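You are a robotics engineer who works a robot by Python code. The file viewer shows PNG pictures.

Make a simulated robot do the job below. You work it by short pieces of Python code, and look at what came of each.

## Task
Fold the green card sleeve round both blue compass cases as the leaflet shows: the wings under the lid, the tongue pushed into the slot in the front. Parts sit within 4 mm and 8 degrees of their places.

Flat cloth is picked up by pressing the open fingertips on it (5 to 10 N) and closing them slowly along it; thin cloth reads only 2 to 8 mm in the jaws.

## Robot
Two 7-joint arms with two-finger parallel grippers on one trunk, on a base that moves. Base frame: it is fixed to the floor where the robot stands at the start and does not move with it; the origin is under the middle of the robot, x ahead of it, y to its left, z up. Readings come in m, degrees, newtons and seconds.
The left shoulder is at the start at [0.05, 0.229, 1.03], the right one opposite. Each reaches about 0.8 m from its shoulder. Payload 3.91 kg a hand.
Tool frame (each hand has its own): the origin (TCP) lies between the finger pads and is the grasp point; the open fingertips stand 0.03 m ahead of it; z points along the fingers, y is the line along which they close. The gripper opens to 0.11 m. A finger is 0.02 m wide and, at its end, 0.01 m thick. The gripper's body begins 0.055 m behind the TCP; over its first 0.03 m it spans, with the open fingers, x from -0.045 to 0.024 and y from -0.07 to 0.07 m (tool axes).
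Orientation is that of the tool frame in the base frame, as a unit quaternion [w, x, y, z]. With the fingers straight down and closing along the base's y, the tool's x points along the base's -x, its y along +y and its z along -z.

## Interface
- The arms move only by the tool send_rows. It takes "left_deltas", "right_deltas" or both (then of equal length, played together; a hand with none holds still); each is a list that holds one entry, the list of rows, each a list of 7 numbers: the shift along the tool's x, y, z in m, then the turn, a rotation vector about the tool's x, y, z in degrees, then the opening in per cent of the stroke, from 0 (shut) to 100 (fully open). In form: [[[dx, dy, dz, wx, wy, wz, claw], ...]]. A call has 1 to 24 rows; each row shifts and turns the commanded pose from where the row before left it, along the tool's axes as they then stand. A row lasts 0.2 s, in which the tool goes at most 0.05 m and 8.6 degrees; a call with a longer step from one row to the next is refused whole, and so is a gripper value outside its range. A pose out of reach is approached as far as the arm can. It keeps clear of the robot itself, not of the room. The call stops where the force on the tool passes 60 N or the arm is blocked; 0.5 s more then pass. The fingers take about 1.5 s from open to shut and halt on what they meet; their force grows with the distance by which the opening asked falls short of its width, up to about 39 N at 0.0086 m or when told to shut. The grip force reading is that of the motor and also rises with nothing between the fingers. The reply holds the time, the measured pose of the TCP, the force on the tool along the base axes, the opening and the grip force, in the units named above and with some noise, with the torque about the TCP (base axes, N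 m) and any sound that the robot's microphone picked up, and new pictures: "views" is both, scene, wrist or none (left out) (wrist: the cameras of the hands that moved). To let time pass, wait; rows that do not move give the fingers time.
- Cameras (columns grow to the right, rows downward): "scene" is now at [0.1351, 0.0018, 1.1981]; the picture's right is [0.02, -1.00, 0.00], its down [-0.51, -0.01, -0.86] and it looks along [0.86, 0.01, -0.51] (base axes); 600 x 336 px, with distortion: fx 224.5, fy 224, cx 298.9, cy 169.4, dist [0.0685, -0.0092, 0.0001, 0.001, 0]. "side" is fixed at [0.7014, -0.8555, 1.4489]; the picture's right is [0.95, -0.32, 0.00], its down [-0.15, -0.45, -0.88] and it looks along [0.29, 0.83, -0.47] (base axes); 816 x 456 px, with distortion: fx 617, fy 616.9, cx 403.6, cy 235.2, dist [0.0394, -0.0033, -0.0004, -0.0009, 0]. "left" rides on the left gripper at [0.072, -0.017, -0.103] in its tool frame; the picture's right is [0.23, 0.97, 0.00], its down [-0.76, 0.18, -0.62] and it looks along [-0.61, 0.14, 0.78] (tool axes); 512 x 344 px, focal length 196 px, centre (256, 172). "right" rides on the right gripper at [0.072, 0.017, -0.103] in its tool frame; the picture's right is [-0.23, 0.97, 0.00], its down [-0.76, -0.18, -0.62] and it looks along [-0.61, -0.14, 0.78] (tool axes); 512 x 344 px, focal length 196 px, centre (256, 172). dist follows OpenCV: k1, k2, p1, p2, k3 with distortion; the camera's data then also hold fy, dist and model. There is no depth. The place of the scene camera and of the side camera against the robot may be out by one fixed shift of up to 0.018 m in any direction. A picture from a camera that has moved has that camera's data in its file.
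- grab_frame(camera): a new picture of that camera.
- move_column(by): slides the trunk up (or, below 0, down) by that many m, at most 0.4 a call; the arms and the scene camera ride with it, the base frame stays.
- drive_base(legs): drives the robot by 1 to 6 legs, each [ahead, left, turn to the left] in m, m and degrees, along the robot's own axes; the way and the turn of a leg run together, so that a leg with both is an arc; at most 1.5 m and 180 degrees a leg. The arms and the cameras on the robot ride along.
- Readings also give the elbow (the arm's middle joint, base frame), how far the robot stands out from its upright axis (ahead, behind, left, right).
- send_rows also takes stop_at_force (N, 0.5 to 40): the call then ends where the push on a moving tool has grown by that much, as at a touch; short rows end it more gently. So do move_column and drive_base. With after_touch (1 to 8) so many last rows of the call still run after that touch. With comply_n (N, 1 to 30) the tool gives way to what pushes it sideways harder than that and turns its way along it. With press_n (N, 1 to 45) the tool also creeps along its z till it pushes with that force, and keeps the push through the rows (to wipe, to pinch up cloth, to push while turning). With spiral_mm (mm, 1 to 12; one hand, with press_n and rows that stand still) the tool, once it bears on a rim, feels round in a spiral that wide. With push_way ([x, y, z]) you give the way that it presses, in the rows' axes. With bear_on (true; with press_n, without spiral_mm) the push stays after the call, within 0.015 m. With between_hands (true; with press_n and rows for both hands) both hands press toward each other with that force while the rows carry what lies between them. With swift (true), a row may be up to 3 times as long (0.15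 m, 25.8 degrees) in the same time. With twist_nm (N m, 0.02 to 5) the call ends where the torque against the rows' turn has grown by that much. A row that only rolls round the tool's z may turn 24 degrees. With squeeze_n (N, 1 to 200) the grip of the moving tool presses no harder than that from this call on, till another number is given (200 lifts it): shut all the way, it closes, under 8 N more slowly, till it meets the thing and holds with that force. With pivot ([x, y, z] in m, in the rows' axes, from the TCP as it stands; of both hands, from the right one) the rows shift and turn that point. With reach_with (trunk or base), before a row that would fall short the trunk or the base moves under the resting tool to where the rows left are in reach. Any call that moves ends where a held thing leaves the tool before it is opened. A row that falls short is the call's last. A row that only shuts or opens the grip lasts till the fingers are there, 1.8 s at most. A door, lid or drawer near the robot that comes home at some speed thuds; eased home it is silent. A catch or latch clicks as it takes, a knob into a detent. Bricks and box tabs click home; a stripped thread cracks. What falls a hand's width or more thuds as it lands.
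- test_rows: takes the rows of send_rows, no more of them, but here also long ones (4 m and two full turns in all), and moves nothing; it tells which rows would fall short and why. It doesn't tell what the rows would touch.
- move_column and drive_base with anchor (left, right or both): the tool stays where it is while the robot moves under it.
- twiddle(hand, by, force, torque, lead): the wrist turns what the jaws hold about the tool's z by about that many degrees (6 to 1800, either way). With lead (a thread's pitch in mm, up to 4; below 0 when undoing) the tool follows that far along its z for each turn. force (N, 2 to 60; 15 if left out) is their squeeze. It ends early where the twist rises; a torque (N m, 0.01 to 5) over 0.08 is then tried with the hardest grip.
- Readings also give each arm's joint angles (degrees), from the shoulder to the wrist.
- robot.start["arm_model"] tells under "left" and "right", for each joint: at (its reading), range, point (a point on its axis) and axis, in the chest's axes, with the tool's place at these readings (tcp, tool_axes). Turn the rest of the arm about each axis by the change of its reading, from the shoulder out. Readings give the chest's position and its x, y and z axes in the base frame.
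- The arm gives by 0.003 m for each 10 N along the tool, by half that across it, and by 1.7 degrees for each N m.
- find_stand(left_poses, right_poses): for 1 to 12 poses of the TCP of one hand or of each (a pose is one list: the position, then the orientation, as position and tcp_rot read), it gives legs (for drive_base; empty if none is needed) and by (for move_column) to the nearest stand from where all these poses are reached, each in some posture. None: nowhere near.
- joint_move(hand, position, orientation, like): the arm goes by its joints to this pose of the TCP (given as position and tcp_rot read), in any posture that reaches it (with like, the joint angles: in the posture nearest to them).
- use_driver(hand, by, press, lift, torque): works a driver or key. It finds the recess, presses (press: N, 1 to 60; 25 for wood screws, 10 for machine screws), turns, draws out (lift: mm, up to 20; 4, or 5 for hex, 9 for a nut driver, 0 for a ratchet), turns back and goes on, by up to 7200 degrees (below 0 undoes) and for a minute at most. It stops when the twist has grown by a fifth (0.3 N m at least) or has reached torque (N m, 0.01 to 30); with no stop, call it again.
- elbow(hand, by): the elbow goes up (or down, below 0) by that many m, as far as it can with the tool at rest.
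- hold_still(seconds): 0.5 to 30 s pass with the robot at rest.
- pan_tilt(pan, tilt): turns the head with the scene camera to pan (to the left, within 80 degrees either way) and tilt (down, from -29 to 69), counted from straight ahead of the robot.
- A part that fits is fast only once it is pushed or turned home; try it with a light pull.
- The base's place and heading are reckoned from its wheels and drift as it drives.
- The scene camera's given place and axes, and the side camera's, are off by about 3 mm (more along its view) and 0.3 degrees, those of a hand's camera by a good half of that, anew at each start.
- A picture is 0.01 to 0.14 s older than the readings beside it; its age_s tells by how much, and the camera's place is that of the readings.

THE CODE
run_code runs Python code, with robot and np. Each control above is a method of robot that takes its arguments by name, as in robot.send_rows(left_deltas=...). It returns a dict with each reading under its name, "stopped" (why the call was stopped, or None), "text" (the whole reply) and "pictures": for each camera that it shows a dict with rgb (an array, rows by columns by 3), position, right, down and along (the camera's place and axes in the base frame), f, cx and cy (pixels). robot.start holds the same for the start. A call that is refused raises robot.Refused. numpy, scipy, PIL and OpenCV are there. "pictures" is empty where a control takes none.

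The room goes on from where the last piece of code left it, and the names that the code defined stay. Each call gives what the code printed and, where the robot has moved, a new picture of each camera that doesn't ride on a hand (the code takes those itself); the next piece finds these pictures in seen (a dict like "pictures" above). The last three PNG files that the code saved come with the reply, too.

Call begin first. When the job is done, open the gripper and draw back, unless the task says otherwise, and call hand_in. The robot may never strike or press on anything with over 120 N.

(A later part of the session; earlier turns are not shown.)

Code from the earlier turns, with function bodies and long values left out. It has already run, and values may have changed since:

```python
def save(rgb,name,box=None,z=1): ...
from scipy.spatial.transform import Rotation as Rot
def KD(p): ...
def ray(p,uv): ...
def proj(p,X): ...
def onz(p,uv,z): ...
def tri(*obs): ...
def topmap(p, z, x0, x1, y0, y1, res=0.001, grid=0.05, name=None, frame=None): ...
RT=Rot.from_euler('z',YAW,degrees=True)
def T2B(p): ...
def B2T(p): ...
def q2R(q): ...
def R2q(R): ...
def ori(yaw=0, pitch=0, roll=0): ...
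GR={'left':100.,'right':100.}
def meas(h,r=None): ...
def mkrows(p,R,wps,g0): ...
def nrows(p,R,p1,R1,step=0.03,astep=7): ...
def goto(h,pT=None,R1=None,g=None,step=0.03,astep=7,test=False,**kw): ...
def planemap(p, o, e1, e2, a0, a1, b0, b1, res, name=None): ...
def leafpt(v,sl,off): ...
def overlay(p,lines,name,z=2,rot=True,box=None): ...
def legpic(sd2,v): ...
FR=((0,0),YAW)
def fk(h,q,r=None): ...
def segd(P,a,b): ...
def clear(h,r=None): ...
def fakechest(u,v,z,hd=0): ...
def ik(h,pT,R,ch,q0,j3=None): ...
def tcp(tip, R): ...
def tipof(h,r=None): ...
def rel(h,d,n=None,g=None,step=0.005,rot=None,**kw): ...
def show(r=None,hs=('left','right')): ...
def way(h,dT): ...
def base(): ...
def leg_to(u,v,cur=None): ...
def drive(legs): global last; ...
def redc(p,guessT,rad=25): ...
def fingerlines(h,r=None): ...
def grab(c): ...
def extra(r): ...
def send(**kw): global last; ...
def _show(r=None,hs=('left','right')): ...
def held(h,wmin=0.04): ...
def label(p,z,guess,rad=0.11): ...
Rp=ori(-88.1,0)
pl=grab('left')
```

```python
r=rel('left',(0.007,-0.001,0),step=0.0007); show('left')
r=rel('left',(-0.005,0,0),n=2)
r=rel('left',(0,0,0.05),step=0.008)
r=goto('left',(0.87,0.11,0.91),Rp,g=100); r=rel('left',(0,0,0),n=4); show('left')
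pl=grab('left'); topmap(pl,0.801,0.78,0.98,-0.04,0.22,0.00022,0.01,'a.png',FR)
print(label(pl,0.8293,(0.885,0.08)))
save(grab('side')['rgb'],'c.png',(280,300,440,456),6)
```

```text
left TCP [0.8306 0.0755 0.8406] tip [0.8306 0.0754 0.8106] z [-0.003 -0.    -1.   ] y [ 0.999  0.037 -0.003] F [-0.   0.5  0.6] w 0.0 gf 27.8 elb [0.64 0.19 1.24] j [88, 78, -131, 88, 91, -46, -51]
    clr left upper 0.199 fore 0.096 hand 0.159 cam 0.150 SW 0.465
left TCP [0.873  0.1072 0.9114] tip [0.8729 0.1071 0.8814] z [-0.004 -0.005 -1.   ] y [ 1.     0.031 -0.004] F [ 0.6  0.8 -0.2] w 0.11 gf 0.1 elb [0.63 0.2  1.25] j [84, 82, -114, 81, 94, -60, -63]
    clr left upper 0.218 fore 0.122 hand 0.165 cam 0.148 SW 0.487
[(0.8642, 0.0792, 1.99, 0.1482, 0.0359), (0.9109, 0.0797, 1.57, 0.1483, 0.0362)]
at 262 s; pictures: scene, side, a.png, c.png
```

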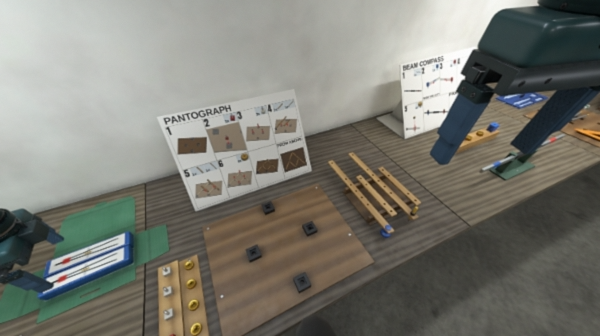

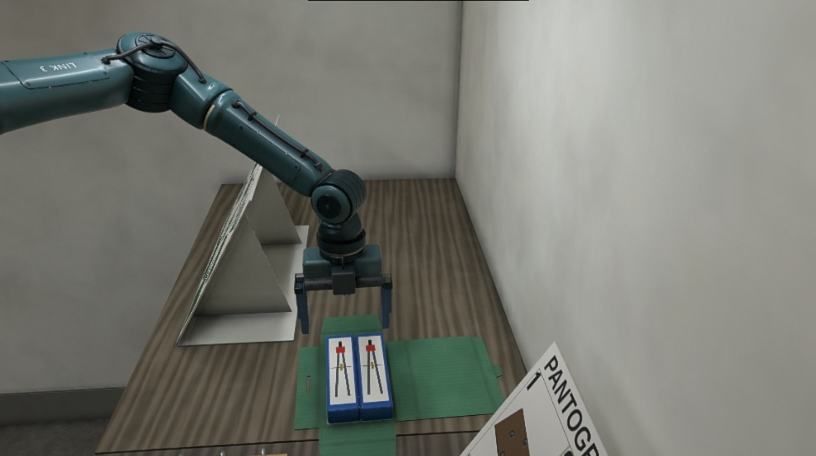

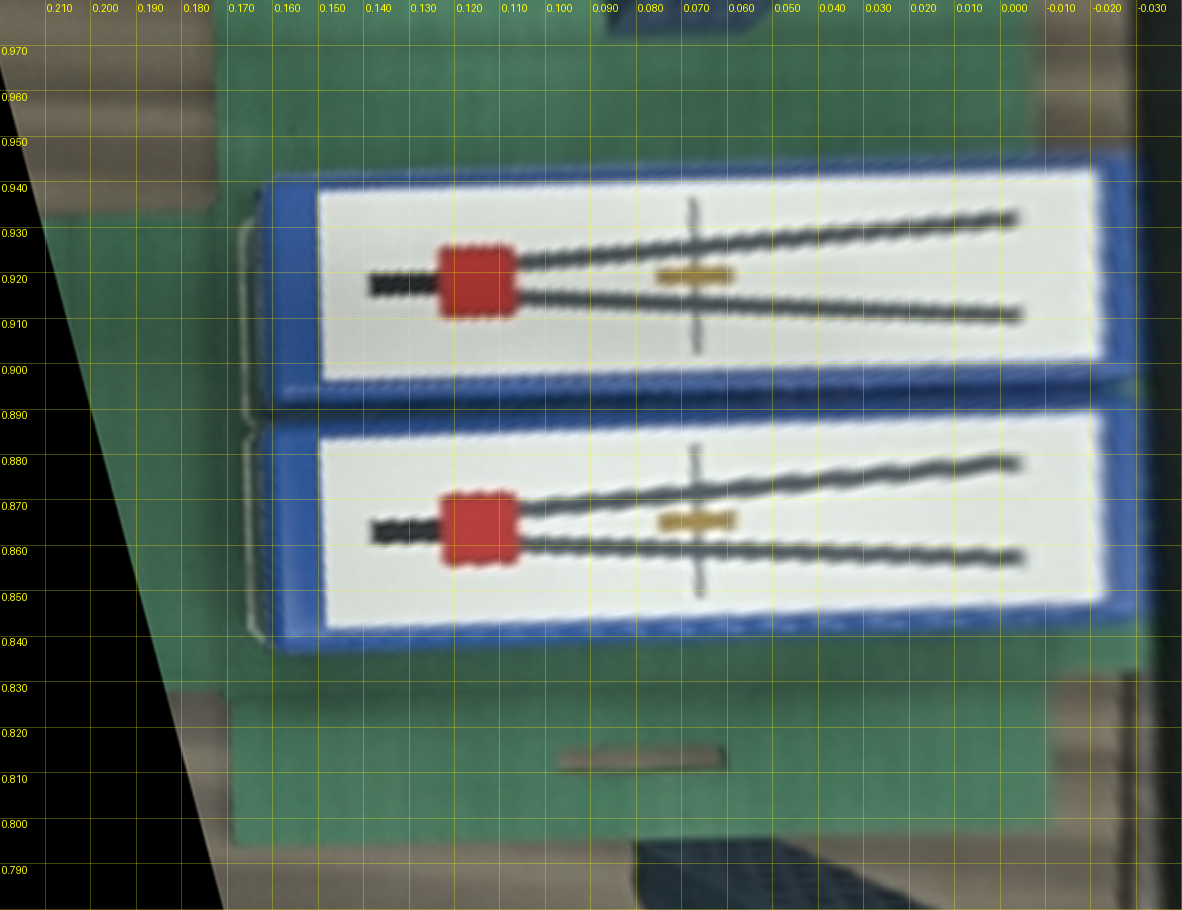

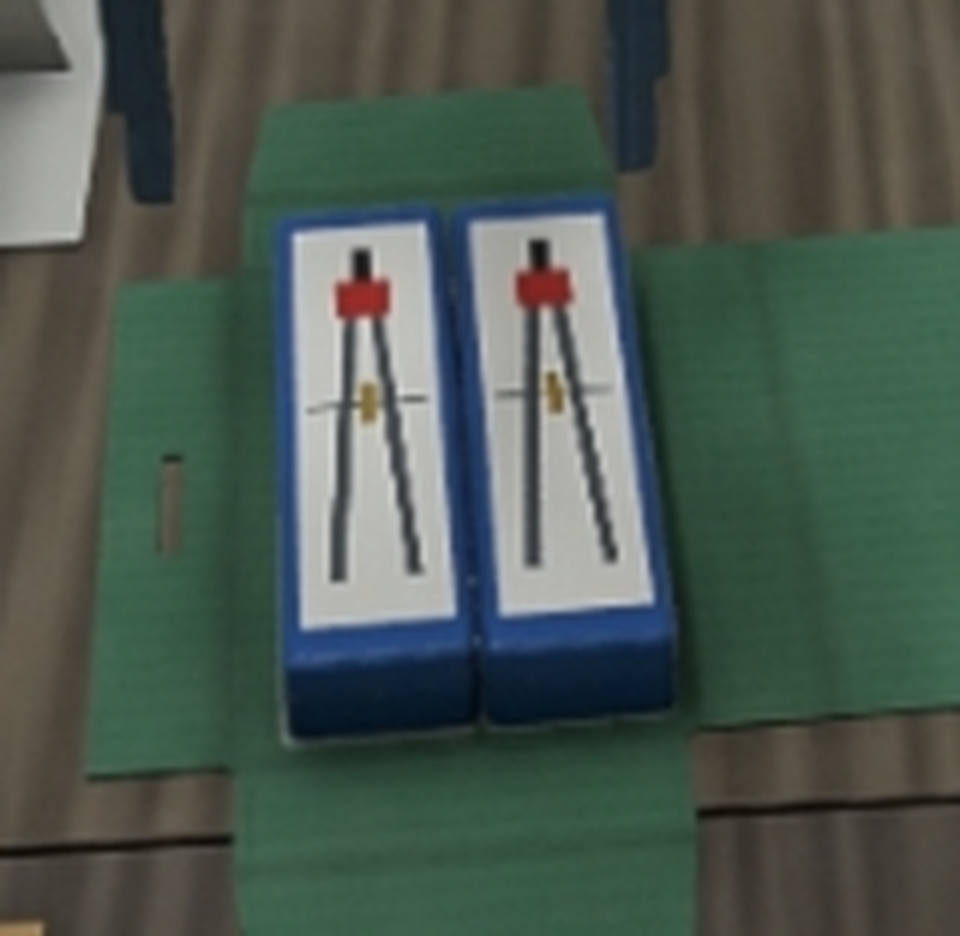

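```python
r=goto('left',(0.87,0.05,1.05),Rp)
r=goto('left',(0.80,-0.10,1.20),ori(-100,0)); show()
u0,v0,h0=base()
drive([[0,0,-h0]])
drive([leg_to(0.345,0.0)])
u0,v0,h0=base()
drive([[0,0,-h0],leg_to(0.357,0.0,(u0,v0,0))]); show()
last=robot.pan_tilt(pan=8,tilt=45)
```

```text
left TCP [ 0.8004 -0.1013  1.1973] tip [ 0.8005 -0.1014  1.1673] z [ 0.004 -0.004 -1.   ] y [ 0.985 -0.17   0.005] F [0.8 0.1 0.3] w 0.11 gf 0.0 elb [0.67 0.16 1.31] j [111, 71, -93, 110, 102, -103, -32]
right TCP [ 0.5034 -0.5543  1.2696] tip [ 0.5034 -0.5542  1.2396] z [ 0.     0.004 -1.   ] y [0.278 0.961 0.004] F [ 0.2  0.1 -0.9] w 0.0883 gf 0.1 elb [ 0.3  -0.75  1.36] j [114, 52, -79, 119, 119, -107, 62]
    clr left upper 0.265 fore 0.265 hand 0.335 cam 0.340 SW 0.381
    clr right upper 0.843 fore 0.881 hand 0.812 cam 0.848 SW 0.341
base [ 0.2933 -0.2288 -0.2   ] chest [ 0.2942 -0.2292  1.2707] None
base [0.3438 0.0026 0.1   ] chest [0.3464 0.0008 1.2702] None
base [ 0.3592 -0.005  -0.2   ] chest [ 0.3577 -0.0016  1.271 ] None
left TCP [0.7554 0.3372 1.199 ] tip [0.7555 0.3371 1.169 ] z [ 0.005 -0.003 -1.   ] y [0.957 0.289 0.004] F [-0.5 -0.6 -0.4] w 0.11 gf 0.1 elb [0.52 0.51 1.31] j [111, 70, -93, 110, 102, -103, -32]
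right TCP [ 0.6898 -0.2011  1.2689] tip [ 0.6897 -0.201   1.2389] z [-0.003  0.003 -1.   ] y [-0.178  0.984  0.004] F [-0.2 -0.1  0. ] w 0.0883 gf 0.1 elb [ 0.59 -0.47  1.36] j [114, 52, -79, 119, 119, -107, 62]
    clr left upper 0.332 fore 0.308 hand 0.143 cam 0.244 SW 0.381
    clr right upper 0.575 fore 0.565 hand 0.450 cam 0.528 SW 0.341
at 272 s; pictures: scene, side
```

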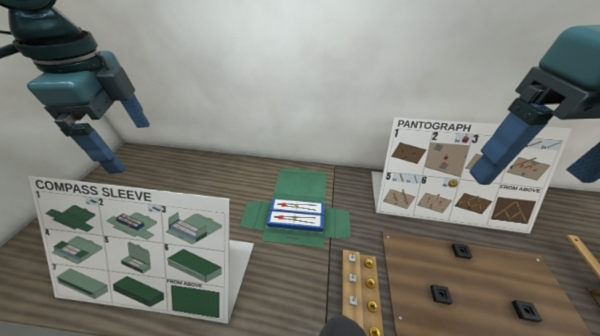

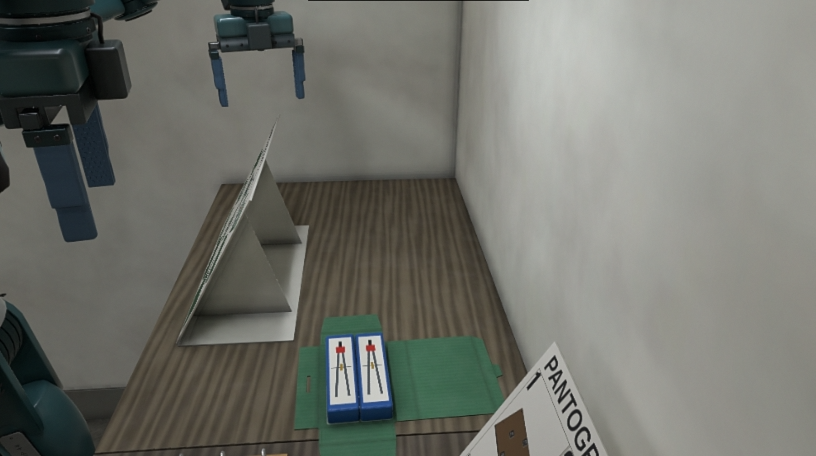

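```python
r=goto('right',(0.82,-0.08,1.10),ori(60,0),g=100)
r=goto('right',(0.88,-0.075,0.89),ori(92,0)); show('right')
pr=grab('right'); save(np.rot90(pr['rgb'],2),'a.png',None,2)
topmap(pr,0.801,0.77,0.99,-0.15,0.07,0.0002,0.01,'b.png',FR)
```

```text
right TCP [ 0.8787 -0.0752  0.8899] tip [ 0.8786 -0.0751  0.8599] z [-0.006  0.002 -1.   ] y [-0.999 -0.033  0.006] F [-0.4 -0.1  1. ] w 0.1103 gf 0.0 elb [ 0.7  -0.29  1.18] j [73, 15, -99, 66, 80, -71, -37]
    clr right upper 0.503 fore 0.309 hand 0.308 cam 0.380 SW 0.532
at 276 s; pictures: scene, side, a.png, b.png
```

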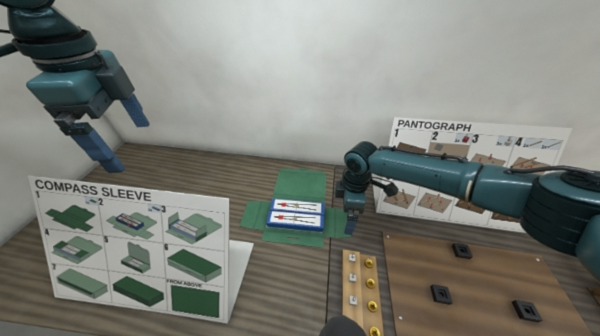

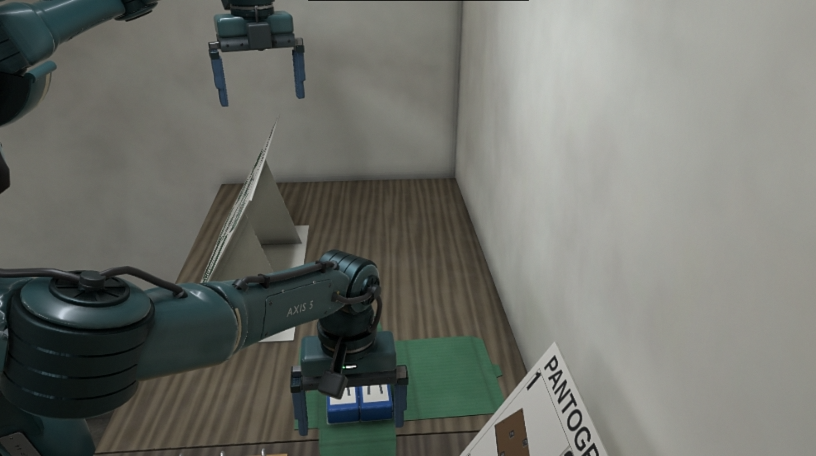

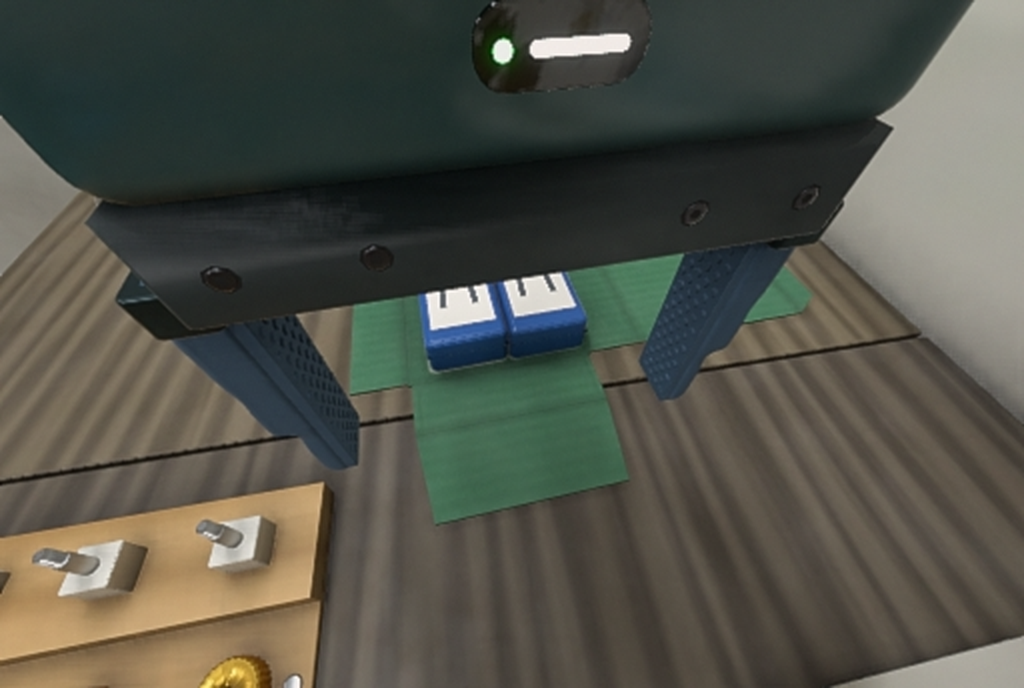

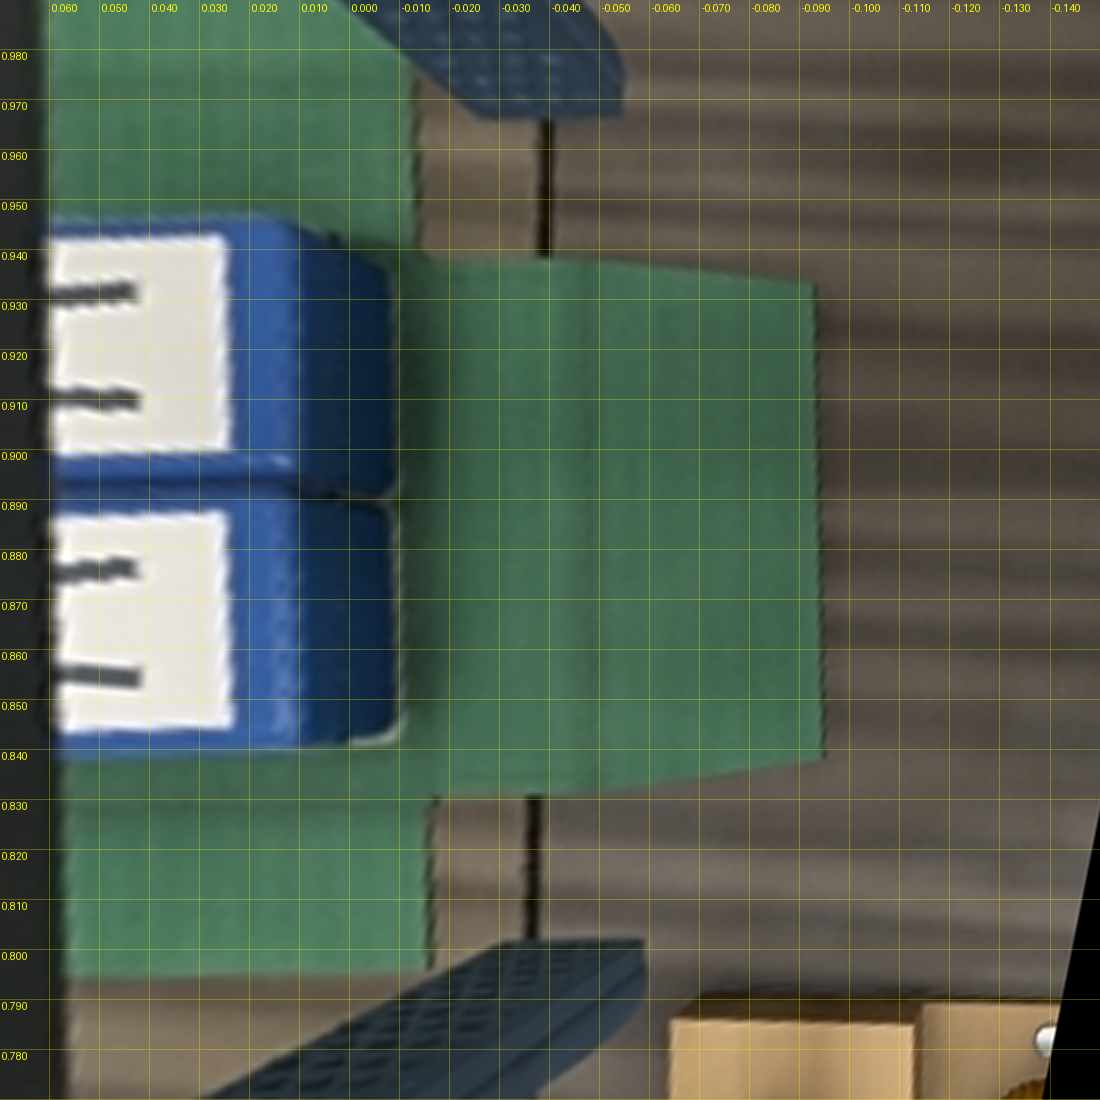

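```python
RL=ori(-88.7,0)
r=goto('left',(0.885,0.14,1.12),RL,g=38); show('left')
last=robot.elbow(hand='left',by=0.1); show('left')
r=goto('left',(0.888,0.125,0.93),RL,step=0.02); show('left')
last=robot.elbow(hand='left',by=0.05); show('left')
pl=grab('left'); print(label(pl,0.8293,(0.885,0.08)))
r=goto('left',(0.888,0.125,0.87),RL,step=0.01); show('left')
```

```text
left TCP [0.8847 0.1388 1.1212] tip [0.8848 0.1388 1.0912] z [ 0.002  0.003 -1.   ] y [1.    0.018 0.002] F [-0.3 -0.3 -0.1] w 0.0415 gf 0.1 elb [0.68 0.36 1.31] j [98, 29, -96, 82, 97, -89, -36]
    clr left upper 0.258 fore 0.253 hand 0.175 cam 0.226 SW 0.487
left TCP [0.8849 0.1387 1.1204] tip [0.885  0.1386 1.0904] z [ 0.003 -0.002 -1.   ] y [1.    0.02  0.003] F [ 0.4 -0.7  1.1] w 0.0415 gf 0.1 elb [0.67 0.32 1.41] j [121, 20, -132, 82, 125, -67, -45]
    clr left upper 0.341 fore 0.296 hand 0.176 cam 0.225 SW 0.486
left TCP [0.8877 0.1278 0.9299] tip [0.8877 0.1277 0.8999] z [-0.001 -0.002 -1.   ] y [ 1.     0.021 -0.001] F [-0.1  0.3 -0.3] w 0.0415 gf 0.1 elb [0.71 0.31 1.27] j [92, 19, -124, 74, 103, -58, -38]
    clr left upper 0.215 fore 0.147 hand 0.170 cam 0.157 SW 0.511
left TCP [0.8882 0.1275 0.9297] tip [0.8882 0.1274 0.8997] z [-0.001 -0.002 -1.   ] y [ 1.     0.023 -0.001] F [-0.2  0.7  0.5] w 0.0415 gf 0.0 elb [0.71 0.27 1.32] j [102, 9, -146, 73, 126, -45, -46]
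    clr left upper 0.262 fore 0.163 hand 0.171 cam 0.158 SW 0.512
[(0.8638, 0.0783, 1.92, 0.1495, 0.036), (0.9115, 0.0788, 1.4, 0.1495, 0.037)]
left TCP [0.8866 0.1239 0.8715] tip [0.8865 0.1239 0.8415] z [-0.001 -0.002 -1.   ] y [ 1.     0.023 -0.001] F [0.4 1.1 0.4] w 0.0415 gf 0.0 elb [0.71 0.27 1.26] j [90, 11, -138, 66, 114, -47, -43]
    clr left upper 0.199 fore 0.119 hand 0.171 cam 0.175 SW 0.532
at 285 s; pictures: scene, side
```

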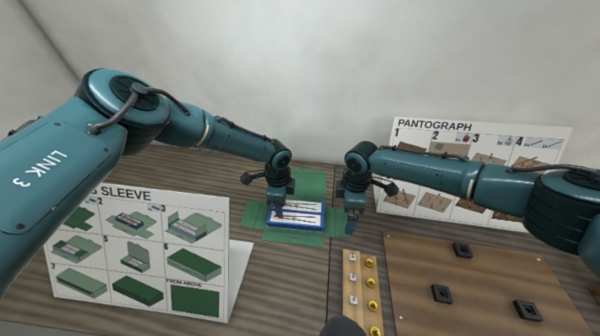

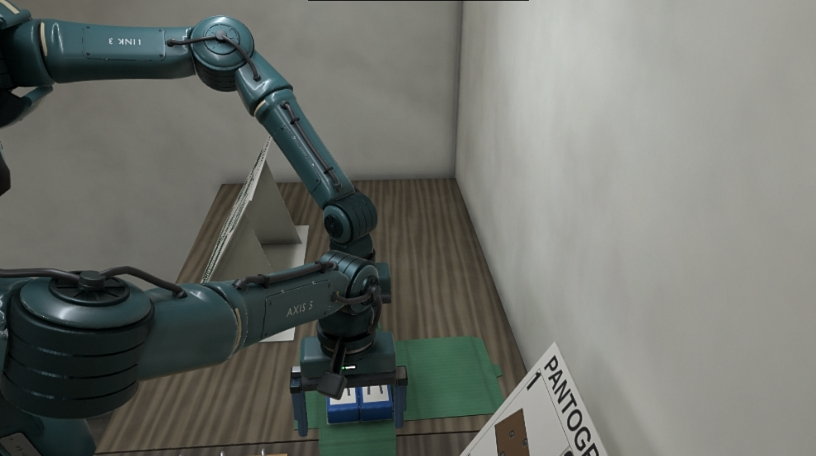

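```python
r=goto('left',(0.887,0.115,0.865),RL,step=0.004)
r=rel('left',(0,0,-0.012),step=0.001,stop_at_force=2.5); show('left')
r=rel('left',(0,0,0),n=4,press_n=8,bear_on=True); show('left')
RR=ori(91.3,0)
r=goto('right',(0.8855,-0.084,0.86),RR,step=0.01)
r=goto('right',(0.8855,-0.084,0.838),RR,step=0.004); show('right')
pr=grab('right'); topmap(pr,0.801,0.80,0.97,-0.15,0.0,0.0002,0.01,'b.png',FR)
r=rel('right',(0,0,-0.012),step=0.001,stop_at_force=2.5); show()
pr=grab('right'); save(np.rot90(pr['rgb'],2),'a.png',(130,120,400,260),4.5)
```

```text
!! ["stopped in row 5 (left hand): the force on the tool changed by as much as was asked; the commanded pose now lies on the row's line, as far along as th"]
left TCP [0.8887 0.116  0.8598] tip [0.8887 0.1162 0.8298] z [-0.001  0.006 -1.   ] y [ 1.     0.026 -0.001] F [-0.4  0.1 -0.3] w 0.0415 gf 0.0 elb [0.71 0.28 1.22] j [83, 13, -126, 63, 102, -53, -40]
    clr left upper 0.166 fore 0.104 hand 0.178 cam 0.183 SW 0.540
left TCP [0.8888 0.1161 0.8597] tip [0.8888 0.1161 0.8297] z [-0.     0.003 -1.   ] y [ 1.     0.026 -0.   ] F [-2.1  1.4  7.9] w 0.0415 gf 0.1 elb [0.71 0.28 1.22] j [83, 13, -126, 63, 102, -53, -40]
    clr left upper 0.167 fore 0.104 hand 0.177 cam 0.183 SW 0.540
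right TCP [ 0.8839 -0.0864  0.8375] tip [ 0.8841 -0.0864  0.8075] z [ 0.008  0.001 -1.   ] y [-1.    -0.02  -0.008] F [-1.3 -0.1  0.7] w 0.1103 gf 0.0 elb [ 0.69 -0.28  1.15] j [68, 12, -100, 58, 78, -65, -41]
    clr right upper 0.486 fore 0.320 hand 0.320 cam 0.402 SW 0.553
  !! ["stopped in row 12 (right hand): the force on the tool changed by as much as was asked; the commanded pose now lies on the row's line, as far along as "]
left TCP [0.8888 0.1161 0.8597] tip [0.8888 0.1161 0.8297] z [-0.     0.003 -1.   ] y [ 1.     0.026 -0.   ] F [-2.1  1.3  6.4] w 0.0415 gf 0.0 elb [0.71 0.28 1.22] j [83, 13, -126, 63, 102, -53, -40]
right TCP [ 0.8839 -0.0861  0.8298] tip [ 0.884  -0.086   0.7998] z [ 0.005  0.004 -1.   ] y [-1.    -0.021 -0.005] F [-0.3  0.2 -0.6] w 0.1103 gf 0.1 elb [ 0.69 -0.28  1.15] j [67, 12, -100, 56, 78, -65, -42]
    clr left upper 0.167 fore 0.104 hand 0.177 cam 0.183 SW 0.540
    clr right upper 0.482 fore 0.319 hand 0.319 cam 0.404 SW 0.556
at 294 s; pictures: scene, side, b.png, a.png
```

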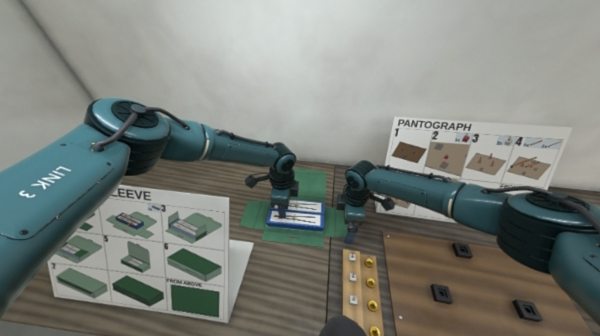

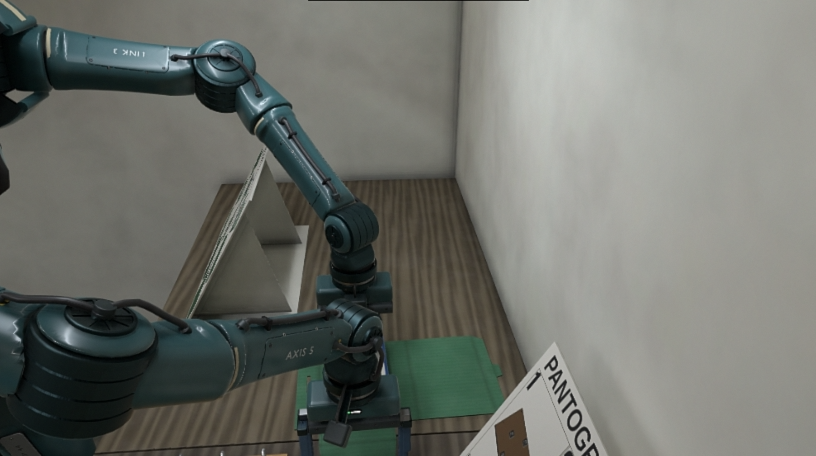

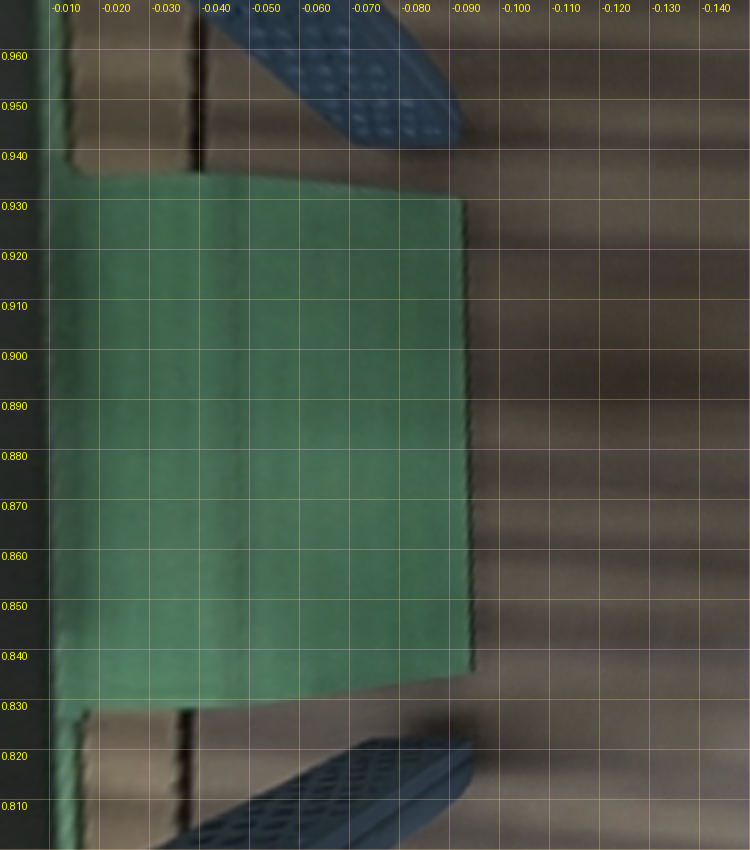

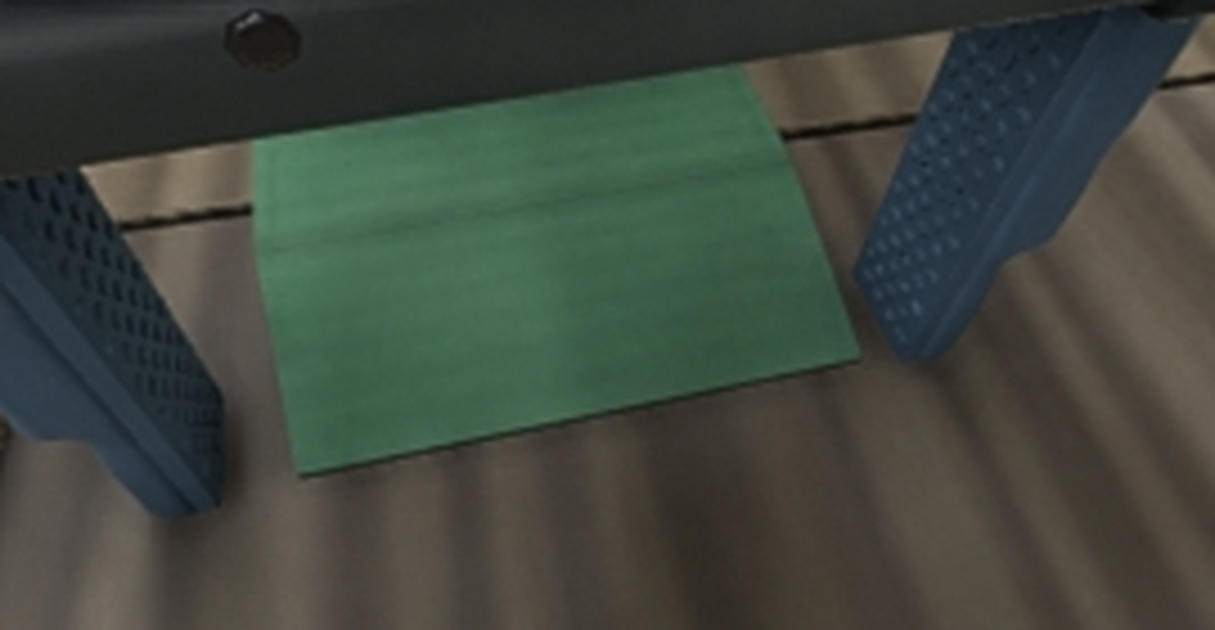

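```python
r=rel('right',(0.001,0.001,0.0005),n=2,rot=(0,0.29,0)); show('right')
r=rel('right',(0,0,0),n=5,press_n=3); show('right')
r=rel('right',(0,0,0),n=6,g=80,squeeze_n=6,press_n=3); show('right')
pr=grab('right'); save(np.rot90(pr['rgb'],2),'a.png',(130,120,400,260),4.5)
```

```text
right TCP [ 0.8865 -0.0838  0.8306] tip [ 0.8864 -0.0838  0.8006] z [-0.003 -0.    -1.   ] y [-1.    -0.021  0.003] F [ 0.1 -0.3 -0.3] w 0.1103 gf 0.1 elb [ 0.69 -0.27  1.15] j [67, 11, -100, 55, 79, -65, -43]
    clr right upper 0.477 fore 0.320 hand 0.320 cam 0.403 SW 0.559
right TCP [ 0.8863 -0.0836  0.8303] tip [ 0.8863 -0.0836  0.8003] z [ 0.  0. -1.] y [-1.    -0.021  0.   ] F [-1.2 -0.9  4.3] w 0.1102 gf 0.0 elb [ 0.69 -0.27  1.15] j [67, 11, -100, 55, 79, -65, -43]
    clr right upper 0.477 fore 0.320 hand 0.320 cam 0.403 SW 0.559
right TCP [ 0.8863 -0.0835  0.8303] tip [ 0.8863 -0.0835  0.8003] z [ 0.  0. -1.] y [-1.    -0.018  0.   ] F [ 1.5 -1.1  2.4] w 0.098 gf 8.1 elb [ 0.69 -0.27  1.15] j [67, 11, -100, 55, 78, -65, -42]
    clr right upper 0.478 fore 0.320 hand 0.320 cam 0.403 SW 0.559
at 299 s; pictures: scene, side, a.png
```

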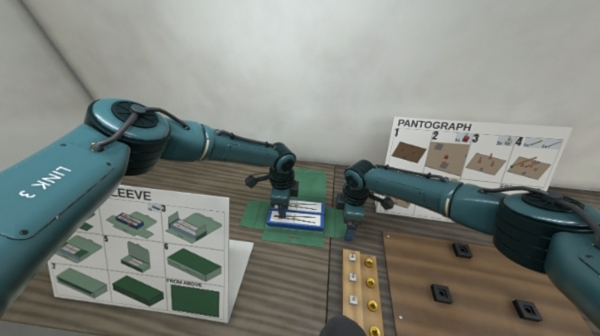

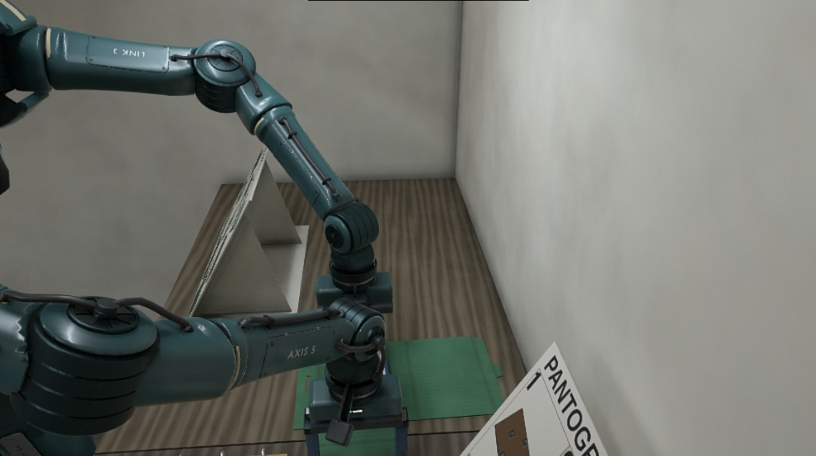

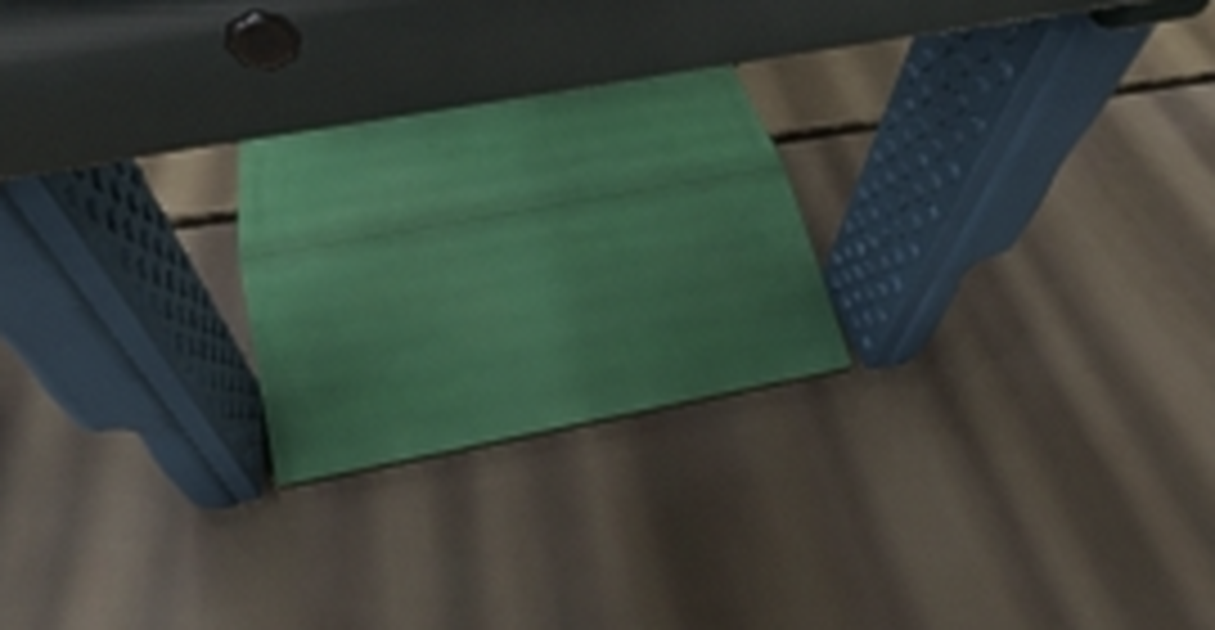

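```python
def path(h,pts,gs=None,Rs=None,**kw):
    # pts: list of TCP displacements (T frame) from the present commanded pose, one row each; Rs: absolute-relative rotations (T-frame rotvec deg)
    p,R=meas(h); wps=[]
    for i,d in enumerate(pts):
        Ri=R if Rs is None else RT*Rot.from_rotvec(np.radians(Rs[i]))*RT.inv()*R
        wps.append((p+T2B(d),Ri,GR[h] if gs is None else gs[i],1))
    rows=mkrows(p,R,wps,None)
    if gs is not None: GR[h]=gs[-1]
    for i in range(0,len(rows),24):
        r=send(**{h+'_deltas':[rows[i:i+24]]},**kw)
        if r['stopped']: break
    return r
def arcpts(rad,a0,a1,n,sg):  # flap on the side sg (-1 right,+1 left)
    f=lambda a:np.array([0,sg*rad*np.cos(np.radians(a)),rad*np.sin(np.radians(a))])
    return [f(a)-f(a0) for a in np.linspace(a0,a1,n+1)[1:]]
def look(crop=(230,170,380,270),z=7,name='c.png'):
    p=grab('scene'); save(p['rgb'],name,crop,z); return p
r=path('right',arcpts(0.058,0,30,15,-1)); last=robot.hold_still(seconds=1); show()
pr=grab('right'); save(np.rot90(pr['rgb'],2),'a.png',(130,120,400,260),4.5)
look();
```

```text
left TCP [0.8892 0.1159 0.8597] tip [0.8892 0.116  0.8297] z [ 0.001  0.002 -1.   ] y [1.    0.024 0.001] F [-1.5 -0.3  7.5] w 0.0415 gf 0.0 elb [0.71 0.28 1.22] j [83, 13, -126, 63, 102, -53, -40]
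right TCP [ 0.886  -0.0766  0.8585] tip [ 0.886  -0.0767  0.8285] z [ 0.    -0.003 -1.   ] y [-1.    -0.018 -0.   ] F [ 1.9 -2.7 -0.1] w 0.0977 gf 7.2 elb [ 0.69 -0.28  1.16] j [69, 12, -99, 59, 78, -69, -40]
    clr left upper 0.167 fore 0.104 hand 0.177 cam 0.183 SW 0.540
    clr right upper 0.486 fore 0.312 hand 0.312 cam 0.389 SW 0.549
at 303 s; pictures: scene, side, a.png, c.png
```

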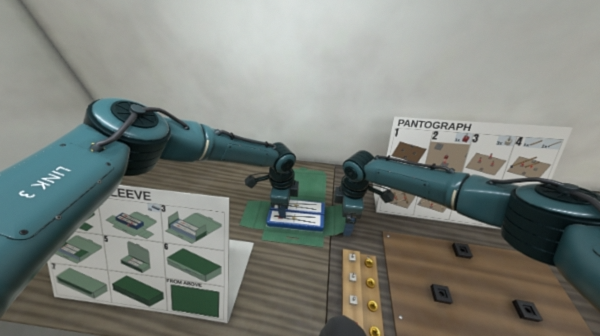

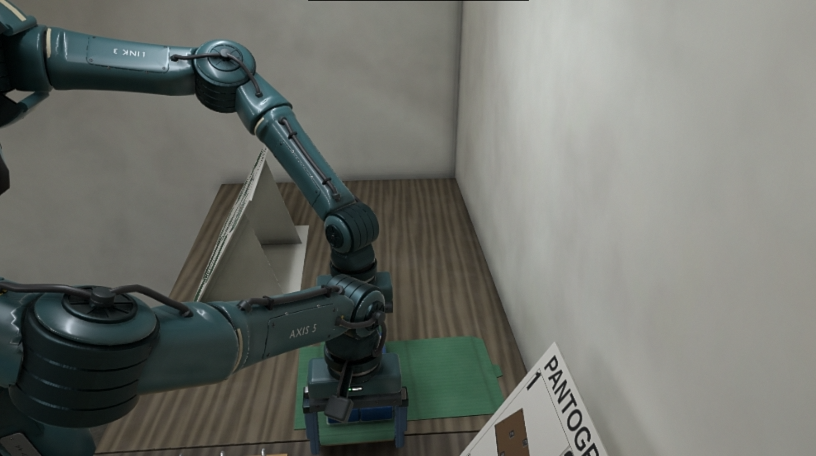

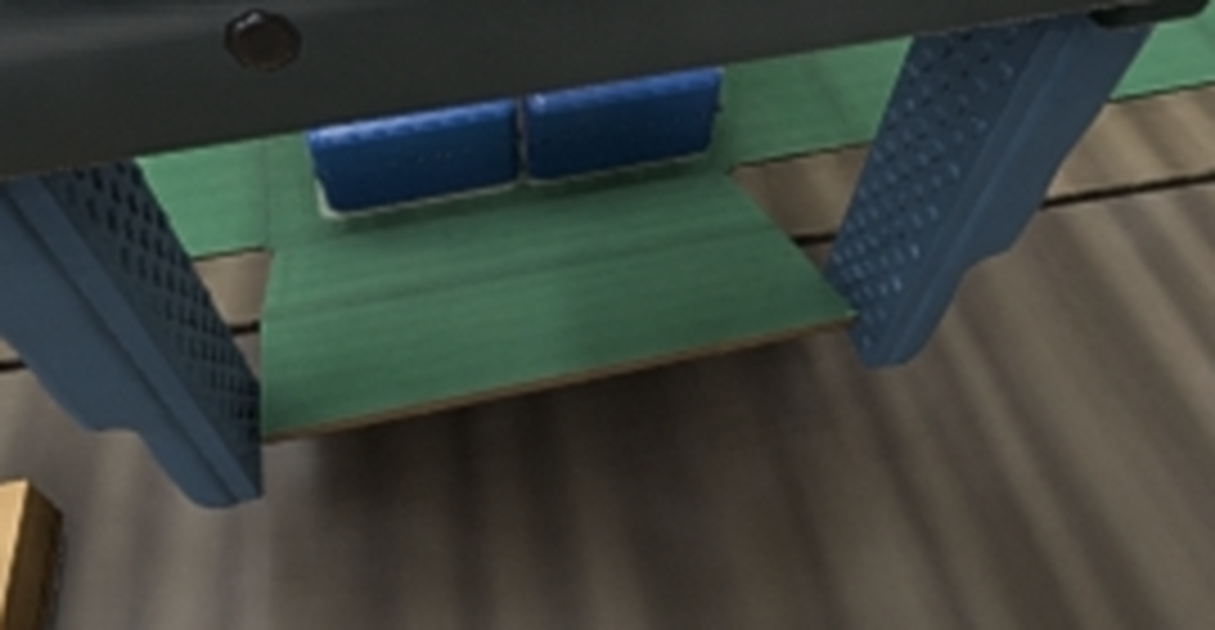

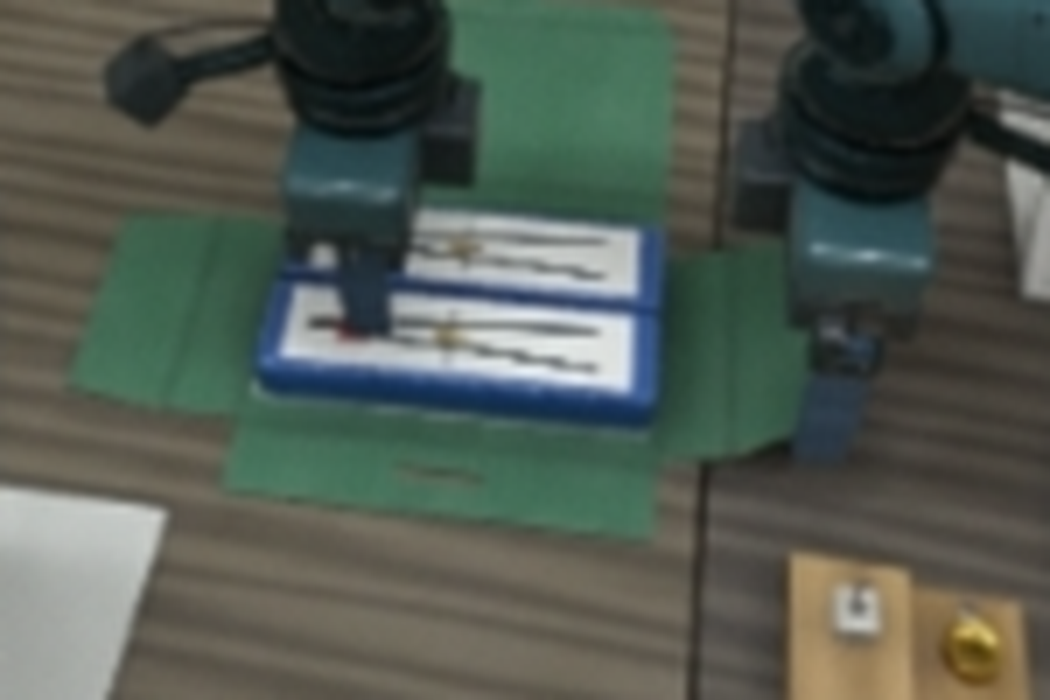

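```python
def Fm(h,t=0.6):
    global last
    last=robot.hold_still(seconds=t); return B2T(last[h+'_wrist_force'])
a=30
r=rel('right',(0.0003,-0.0007,0.0004),n=1)
for a1 in (45,60,75):
    r=path('right',arcpts(0.058,a,a1,6,-1)); a=a1
    F=Fm('right'); rad=np.array([0,-np.cos(np.radians(a)),np.sin(np.radians(a))]); tan=np.array([0,np.sin(np.radians(a)),np.cos(np.radians(a))])
    print(a,'F',F.round(1),'radial',round(F@rad,1),'tang',round(F@tan,1),tipof('right'),last['right_grip_width'])
    if abs(F@rad)>1.2: rel('right',rad*np.clip(F@rad*0.0003,-0.001,0.001),n=1)
show()
pr=grab('right'); save(np.rot90(pr['rgb'],2),'a.png',(130,120,400,260),4.5)
look();
```

```text
45 F [ 1.7 -0.3 -0.6] radial -0.2 tang -0.6 [ 0.8859 -0.068   0.8414] 0.0976
60 F [-1.3 -3.3  3.1] radial 4.4 tang -1.3 [ 0.8861 -0.0553  0.8507] 0.0978
75 F [-0.7 -2.   2.1] radial 2.6 tang -1.4 [ 0.8857 -0.0413  0.8579] 0.0978
left TCP [0.8886 0.1151 0.8582] tip [0.8886 0.1151 0.8282] z [ 0.001  0.002 -1.   ] y [1.    0.024 0.001] F [-0.9  0.4 10.2] w 0.0412 gf 0.1 elb [0.71 0.29 1.22] j [83, 13, -126, 63, 102, -53, -40]
right TCP [ 0.8856 -0.0413  0.8879] tip [ 0.8856 -0.0413  0.8579] z [ 0.  0. -1.] y [-1.    -0.018  0.   ] F [ 1.3 -0.7  0.8] w 0.0978 gf 7.3 elb [ 0.7  -0.26  1.17] j [72, 8, -97, 59, 79, -72, -37]
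    clr left upper 0.166 fore 0.104 hand 0.177 cam 0.183 SW 0.541
    clr right upper 0.468 fore 0.283 hand 0.282 cam 0.352 SW 0.549
at 311 s; pictures: scene, side, a.png, c.png
```

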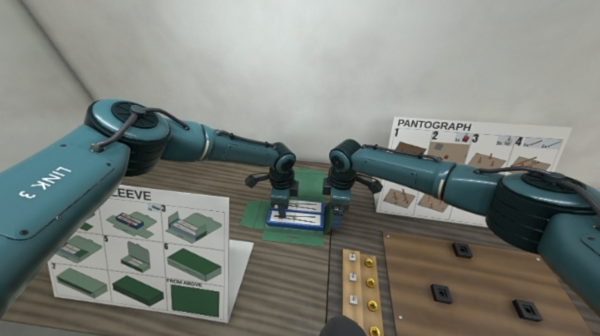

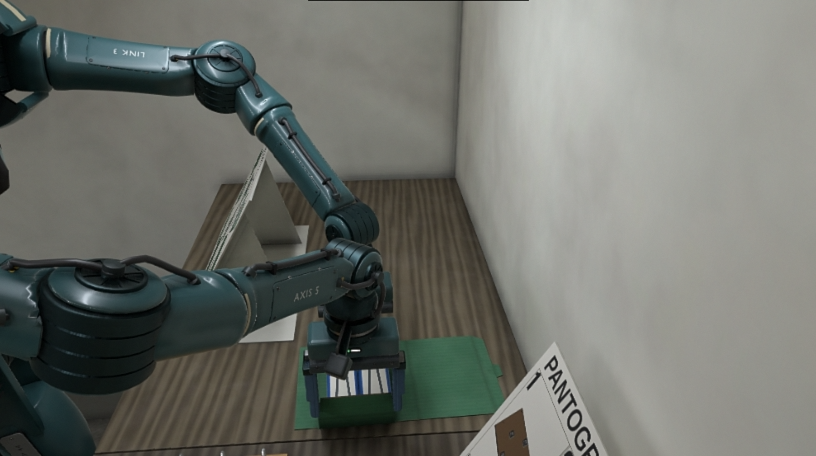

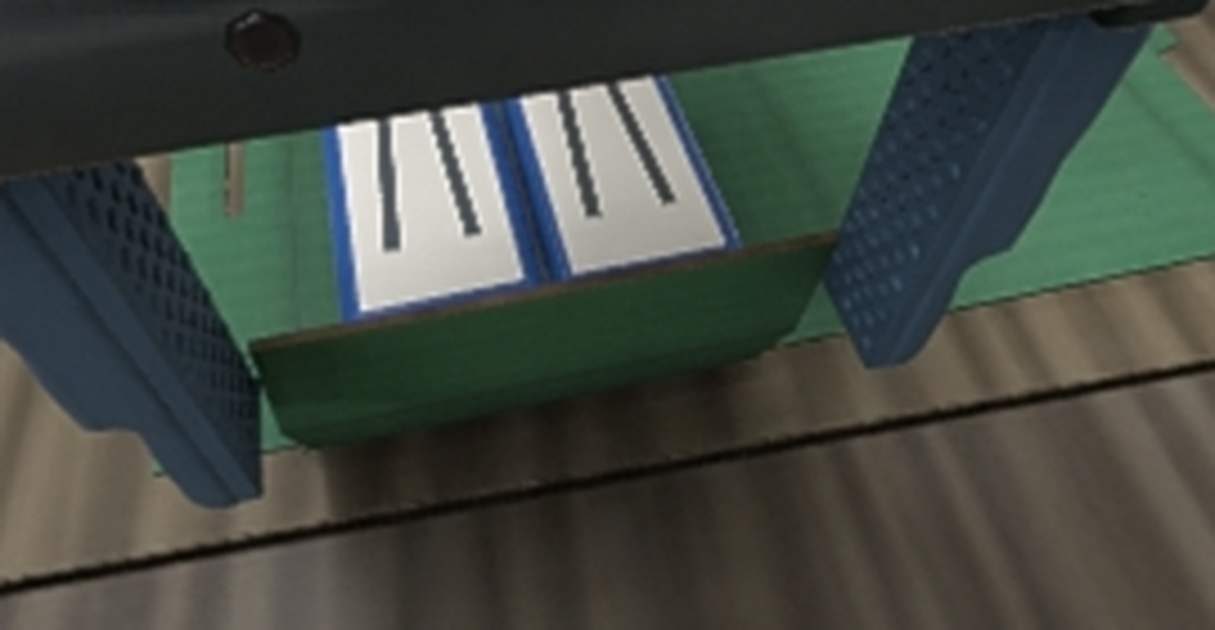

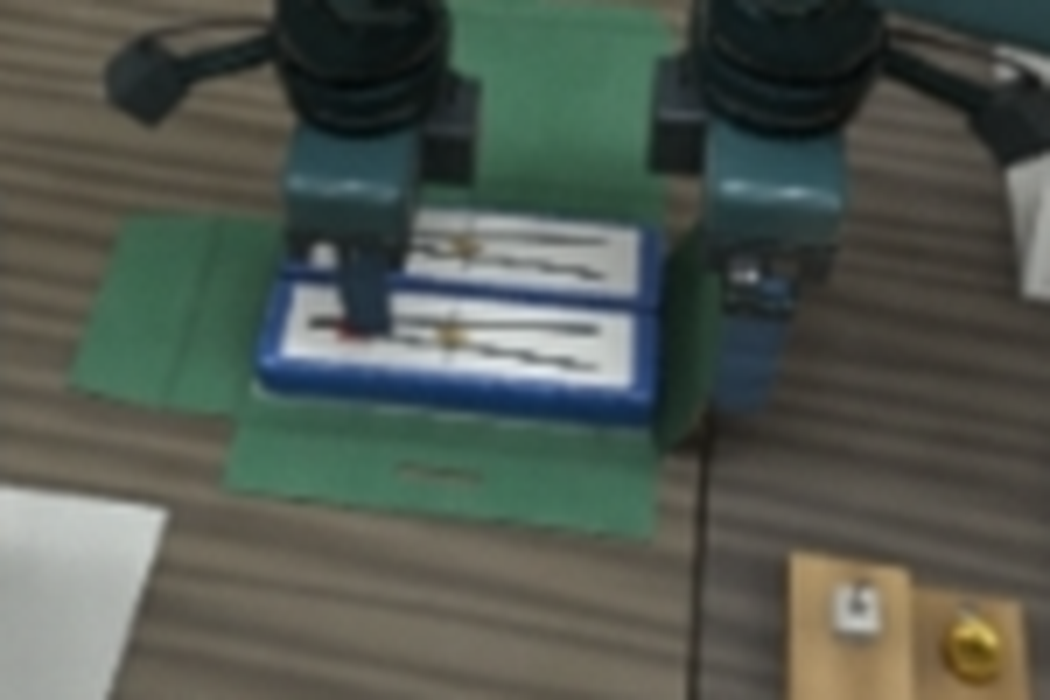

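```python
r=path('right',arcpts(0.0595,75,95,8,-1)); print(Fm('right'),tipof('right'))
r=rel('right',(0,0,0),n=3,g=100); 
r=rel('right',(0,-0.005,0.05),step=0.008); show('right')
r=goto('right',(0.885,-0.07,0.95),ori(91,0,10),step=0.015); show('right')
pr=grab('right'); save(np.rot90(pr['rgb'],2),'a.png',(130,120,400,300),4.5)
ps=look();
```

```text
[-0.4075 -0.4171  3.9   ] [ 0.8858 -0.0206  0.86  ]
right TCP [ 0.8833 -0.0248  0.9382] tip [ 0.8833 -0.0248  0.9082] z [ 0.  0. -1.] y [-1.   -0.02  0.  ] F [-0.5 -0.   0.2] w 0.1102 gf 0.0 elb [ 0.71 -0.26  1.2 ] j [77, 8, -96, 64, 81, -77, -34]
    clr right upper 0.475 fore 0.277 hand 0.268 cam 0.330 SW 0.539
right TCP [ 0.8874 -0.0705  0.9487] tip [ 0.8876 -0.0653  0.9192] z [ 0.006  0.173 -0.985] y [-1.    -0.021 -0.009] F [0.2 0.1 0.8] w 0.1102 gf 0.1 elb [ 0.69 -0.33  1.19] j [75, 21, -91, 73, 84, -72, -39]
    clr right upper 0.532 fore 0.345 hand 0.320 cam 0.388 SW 0.513
at 319 s; pictures: scene, side, a.png, c.png
```

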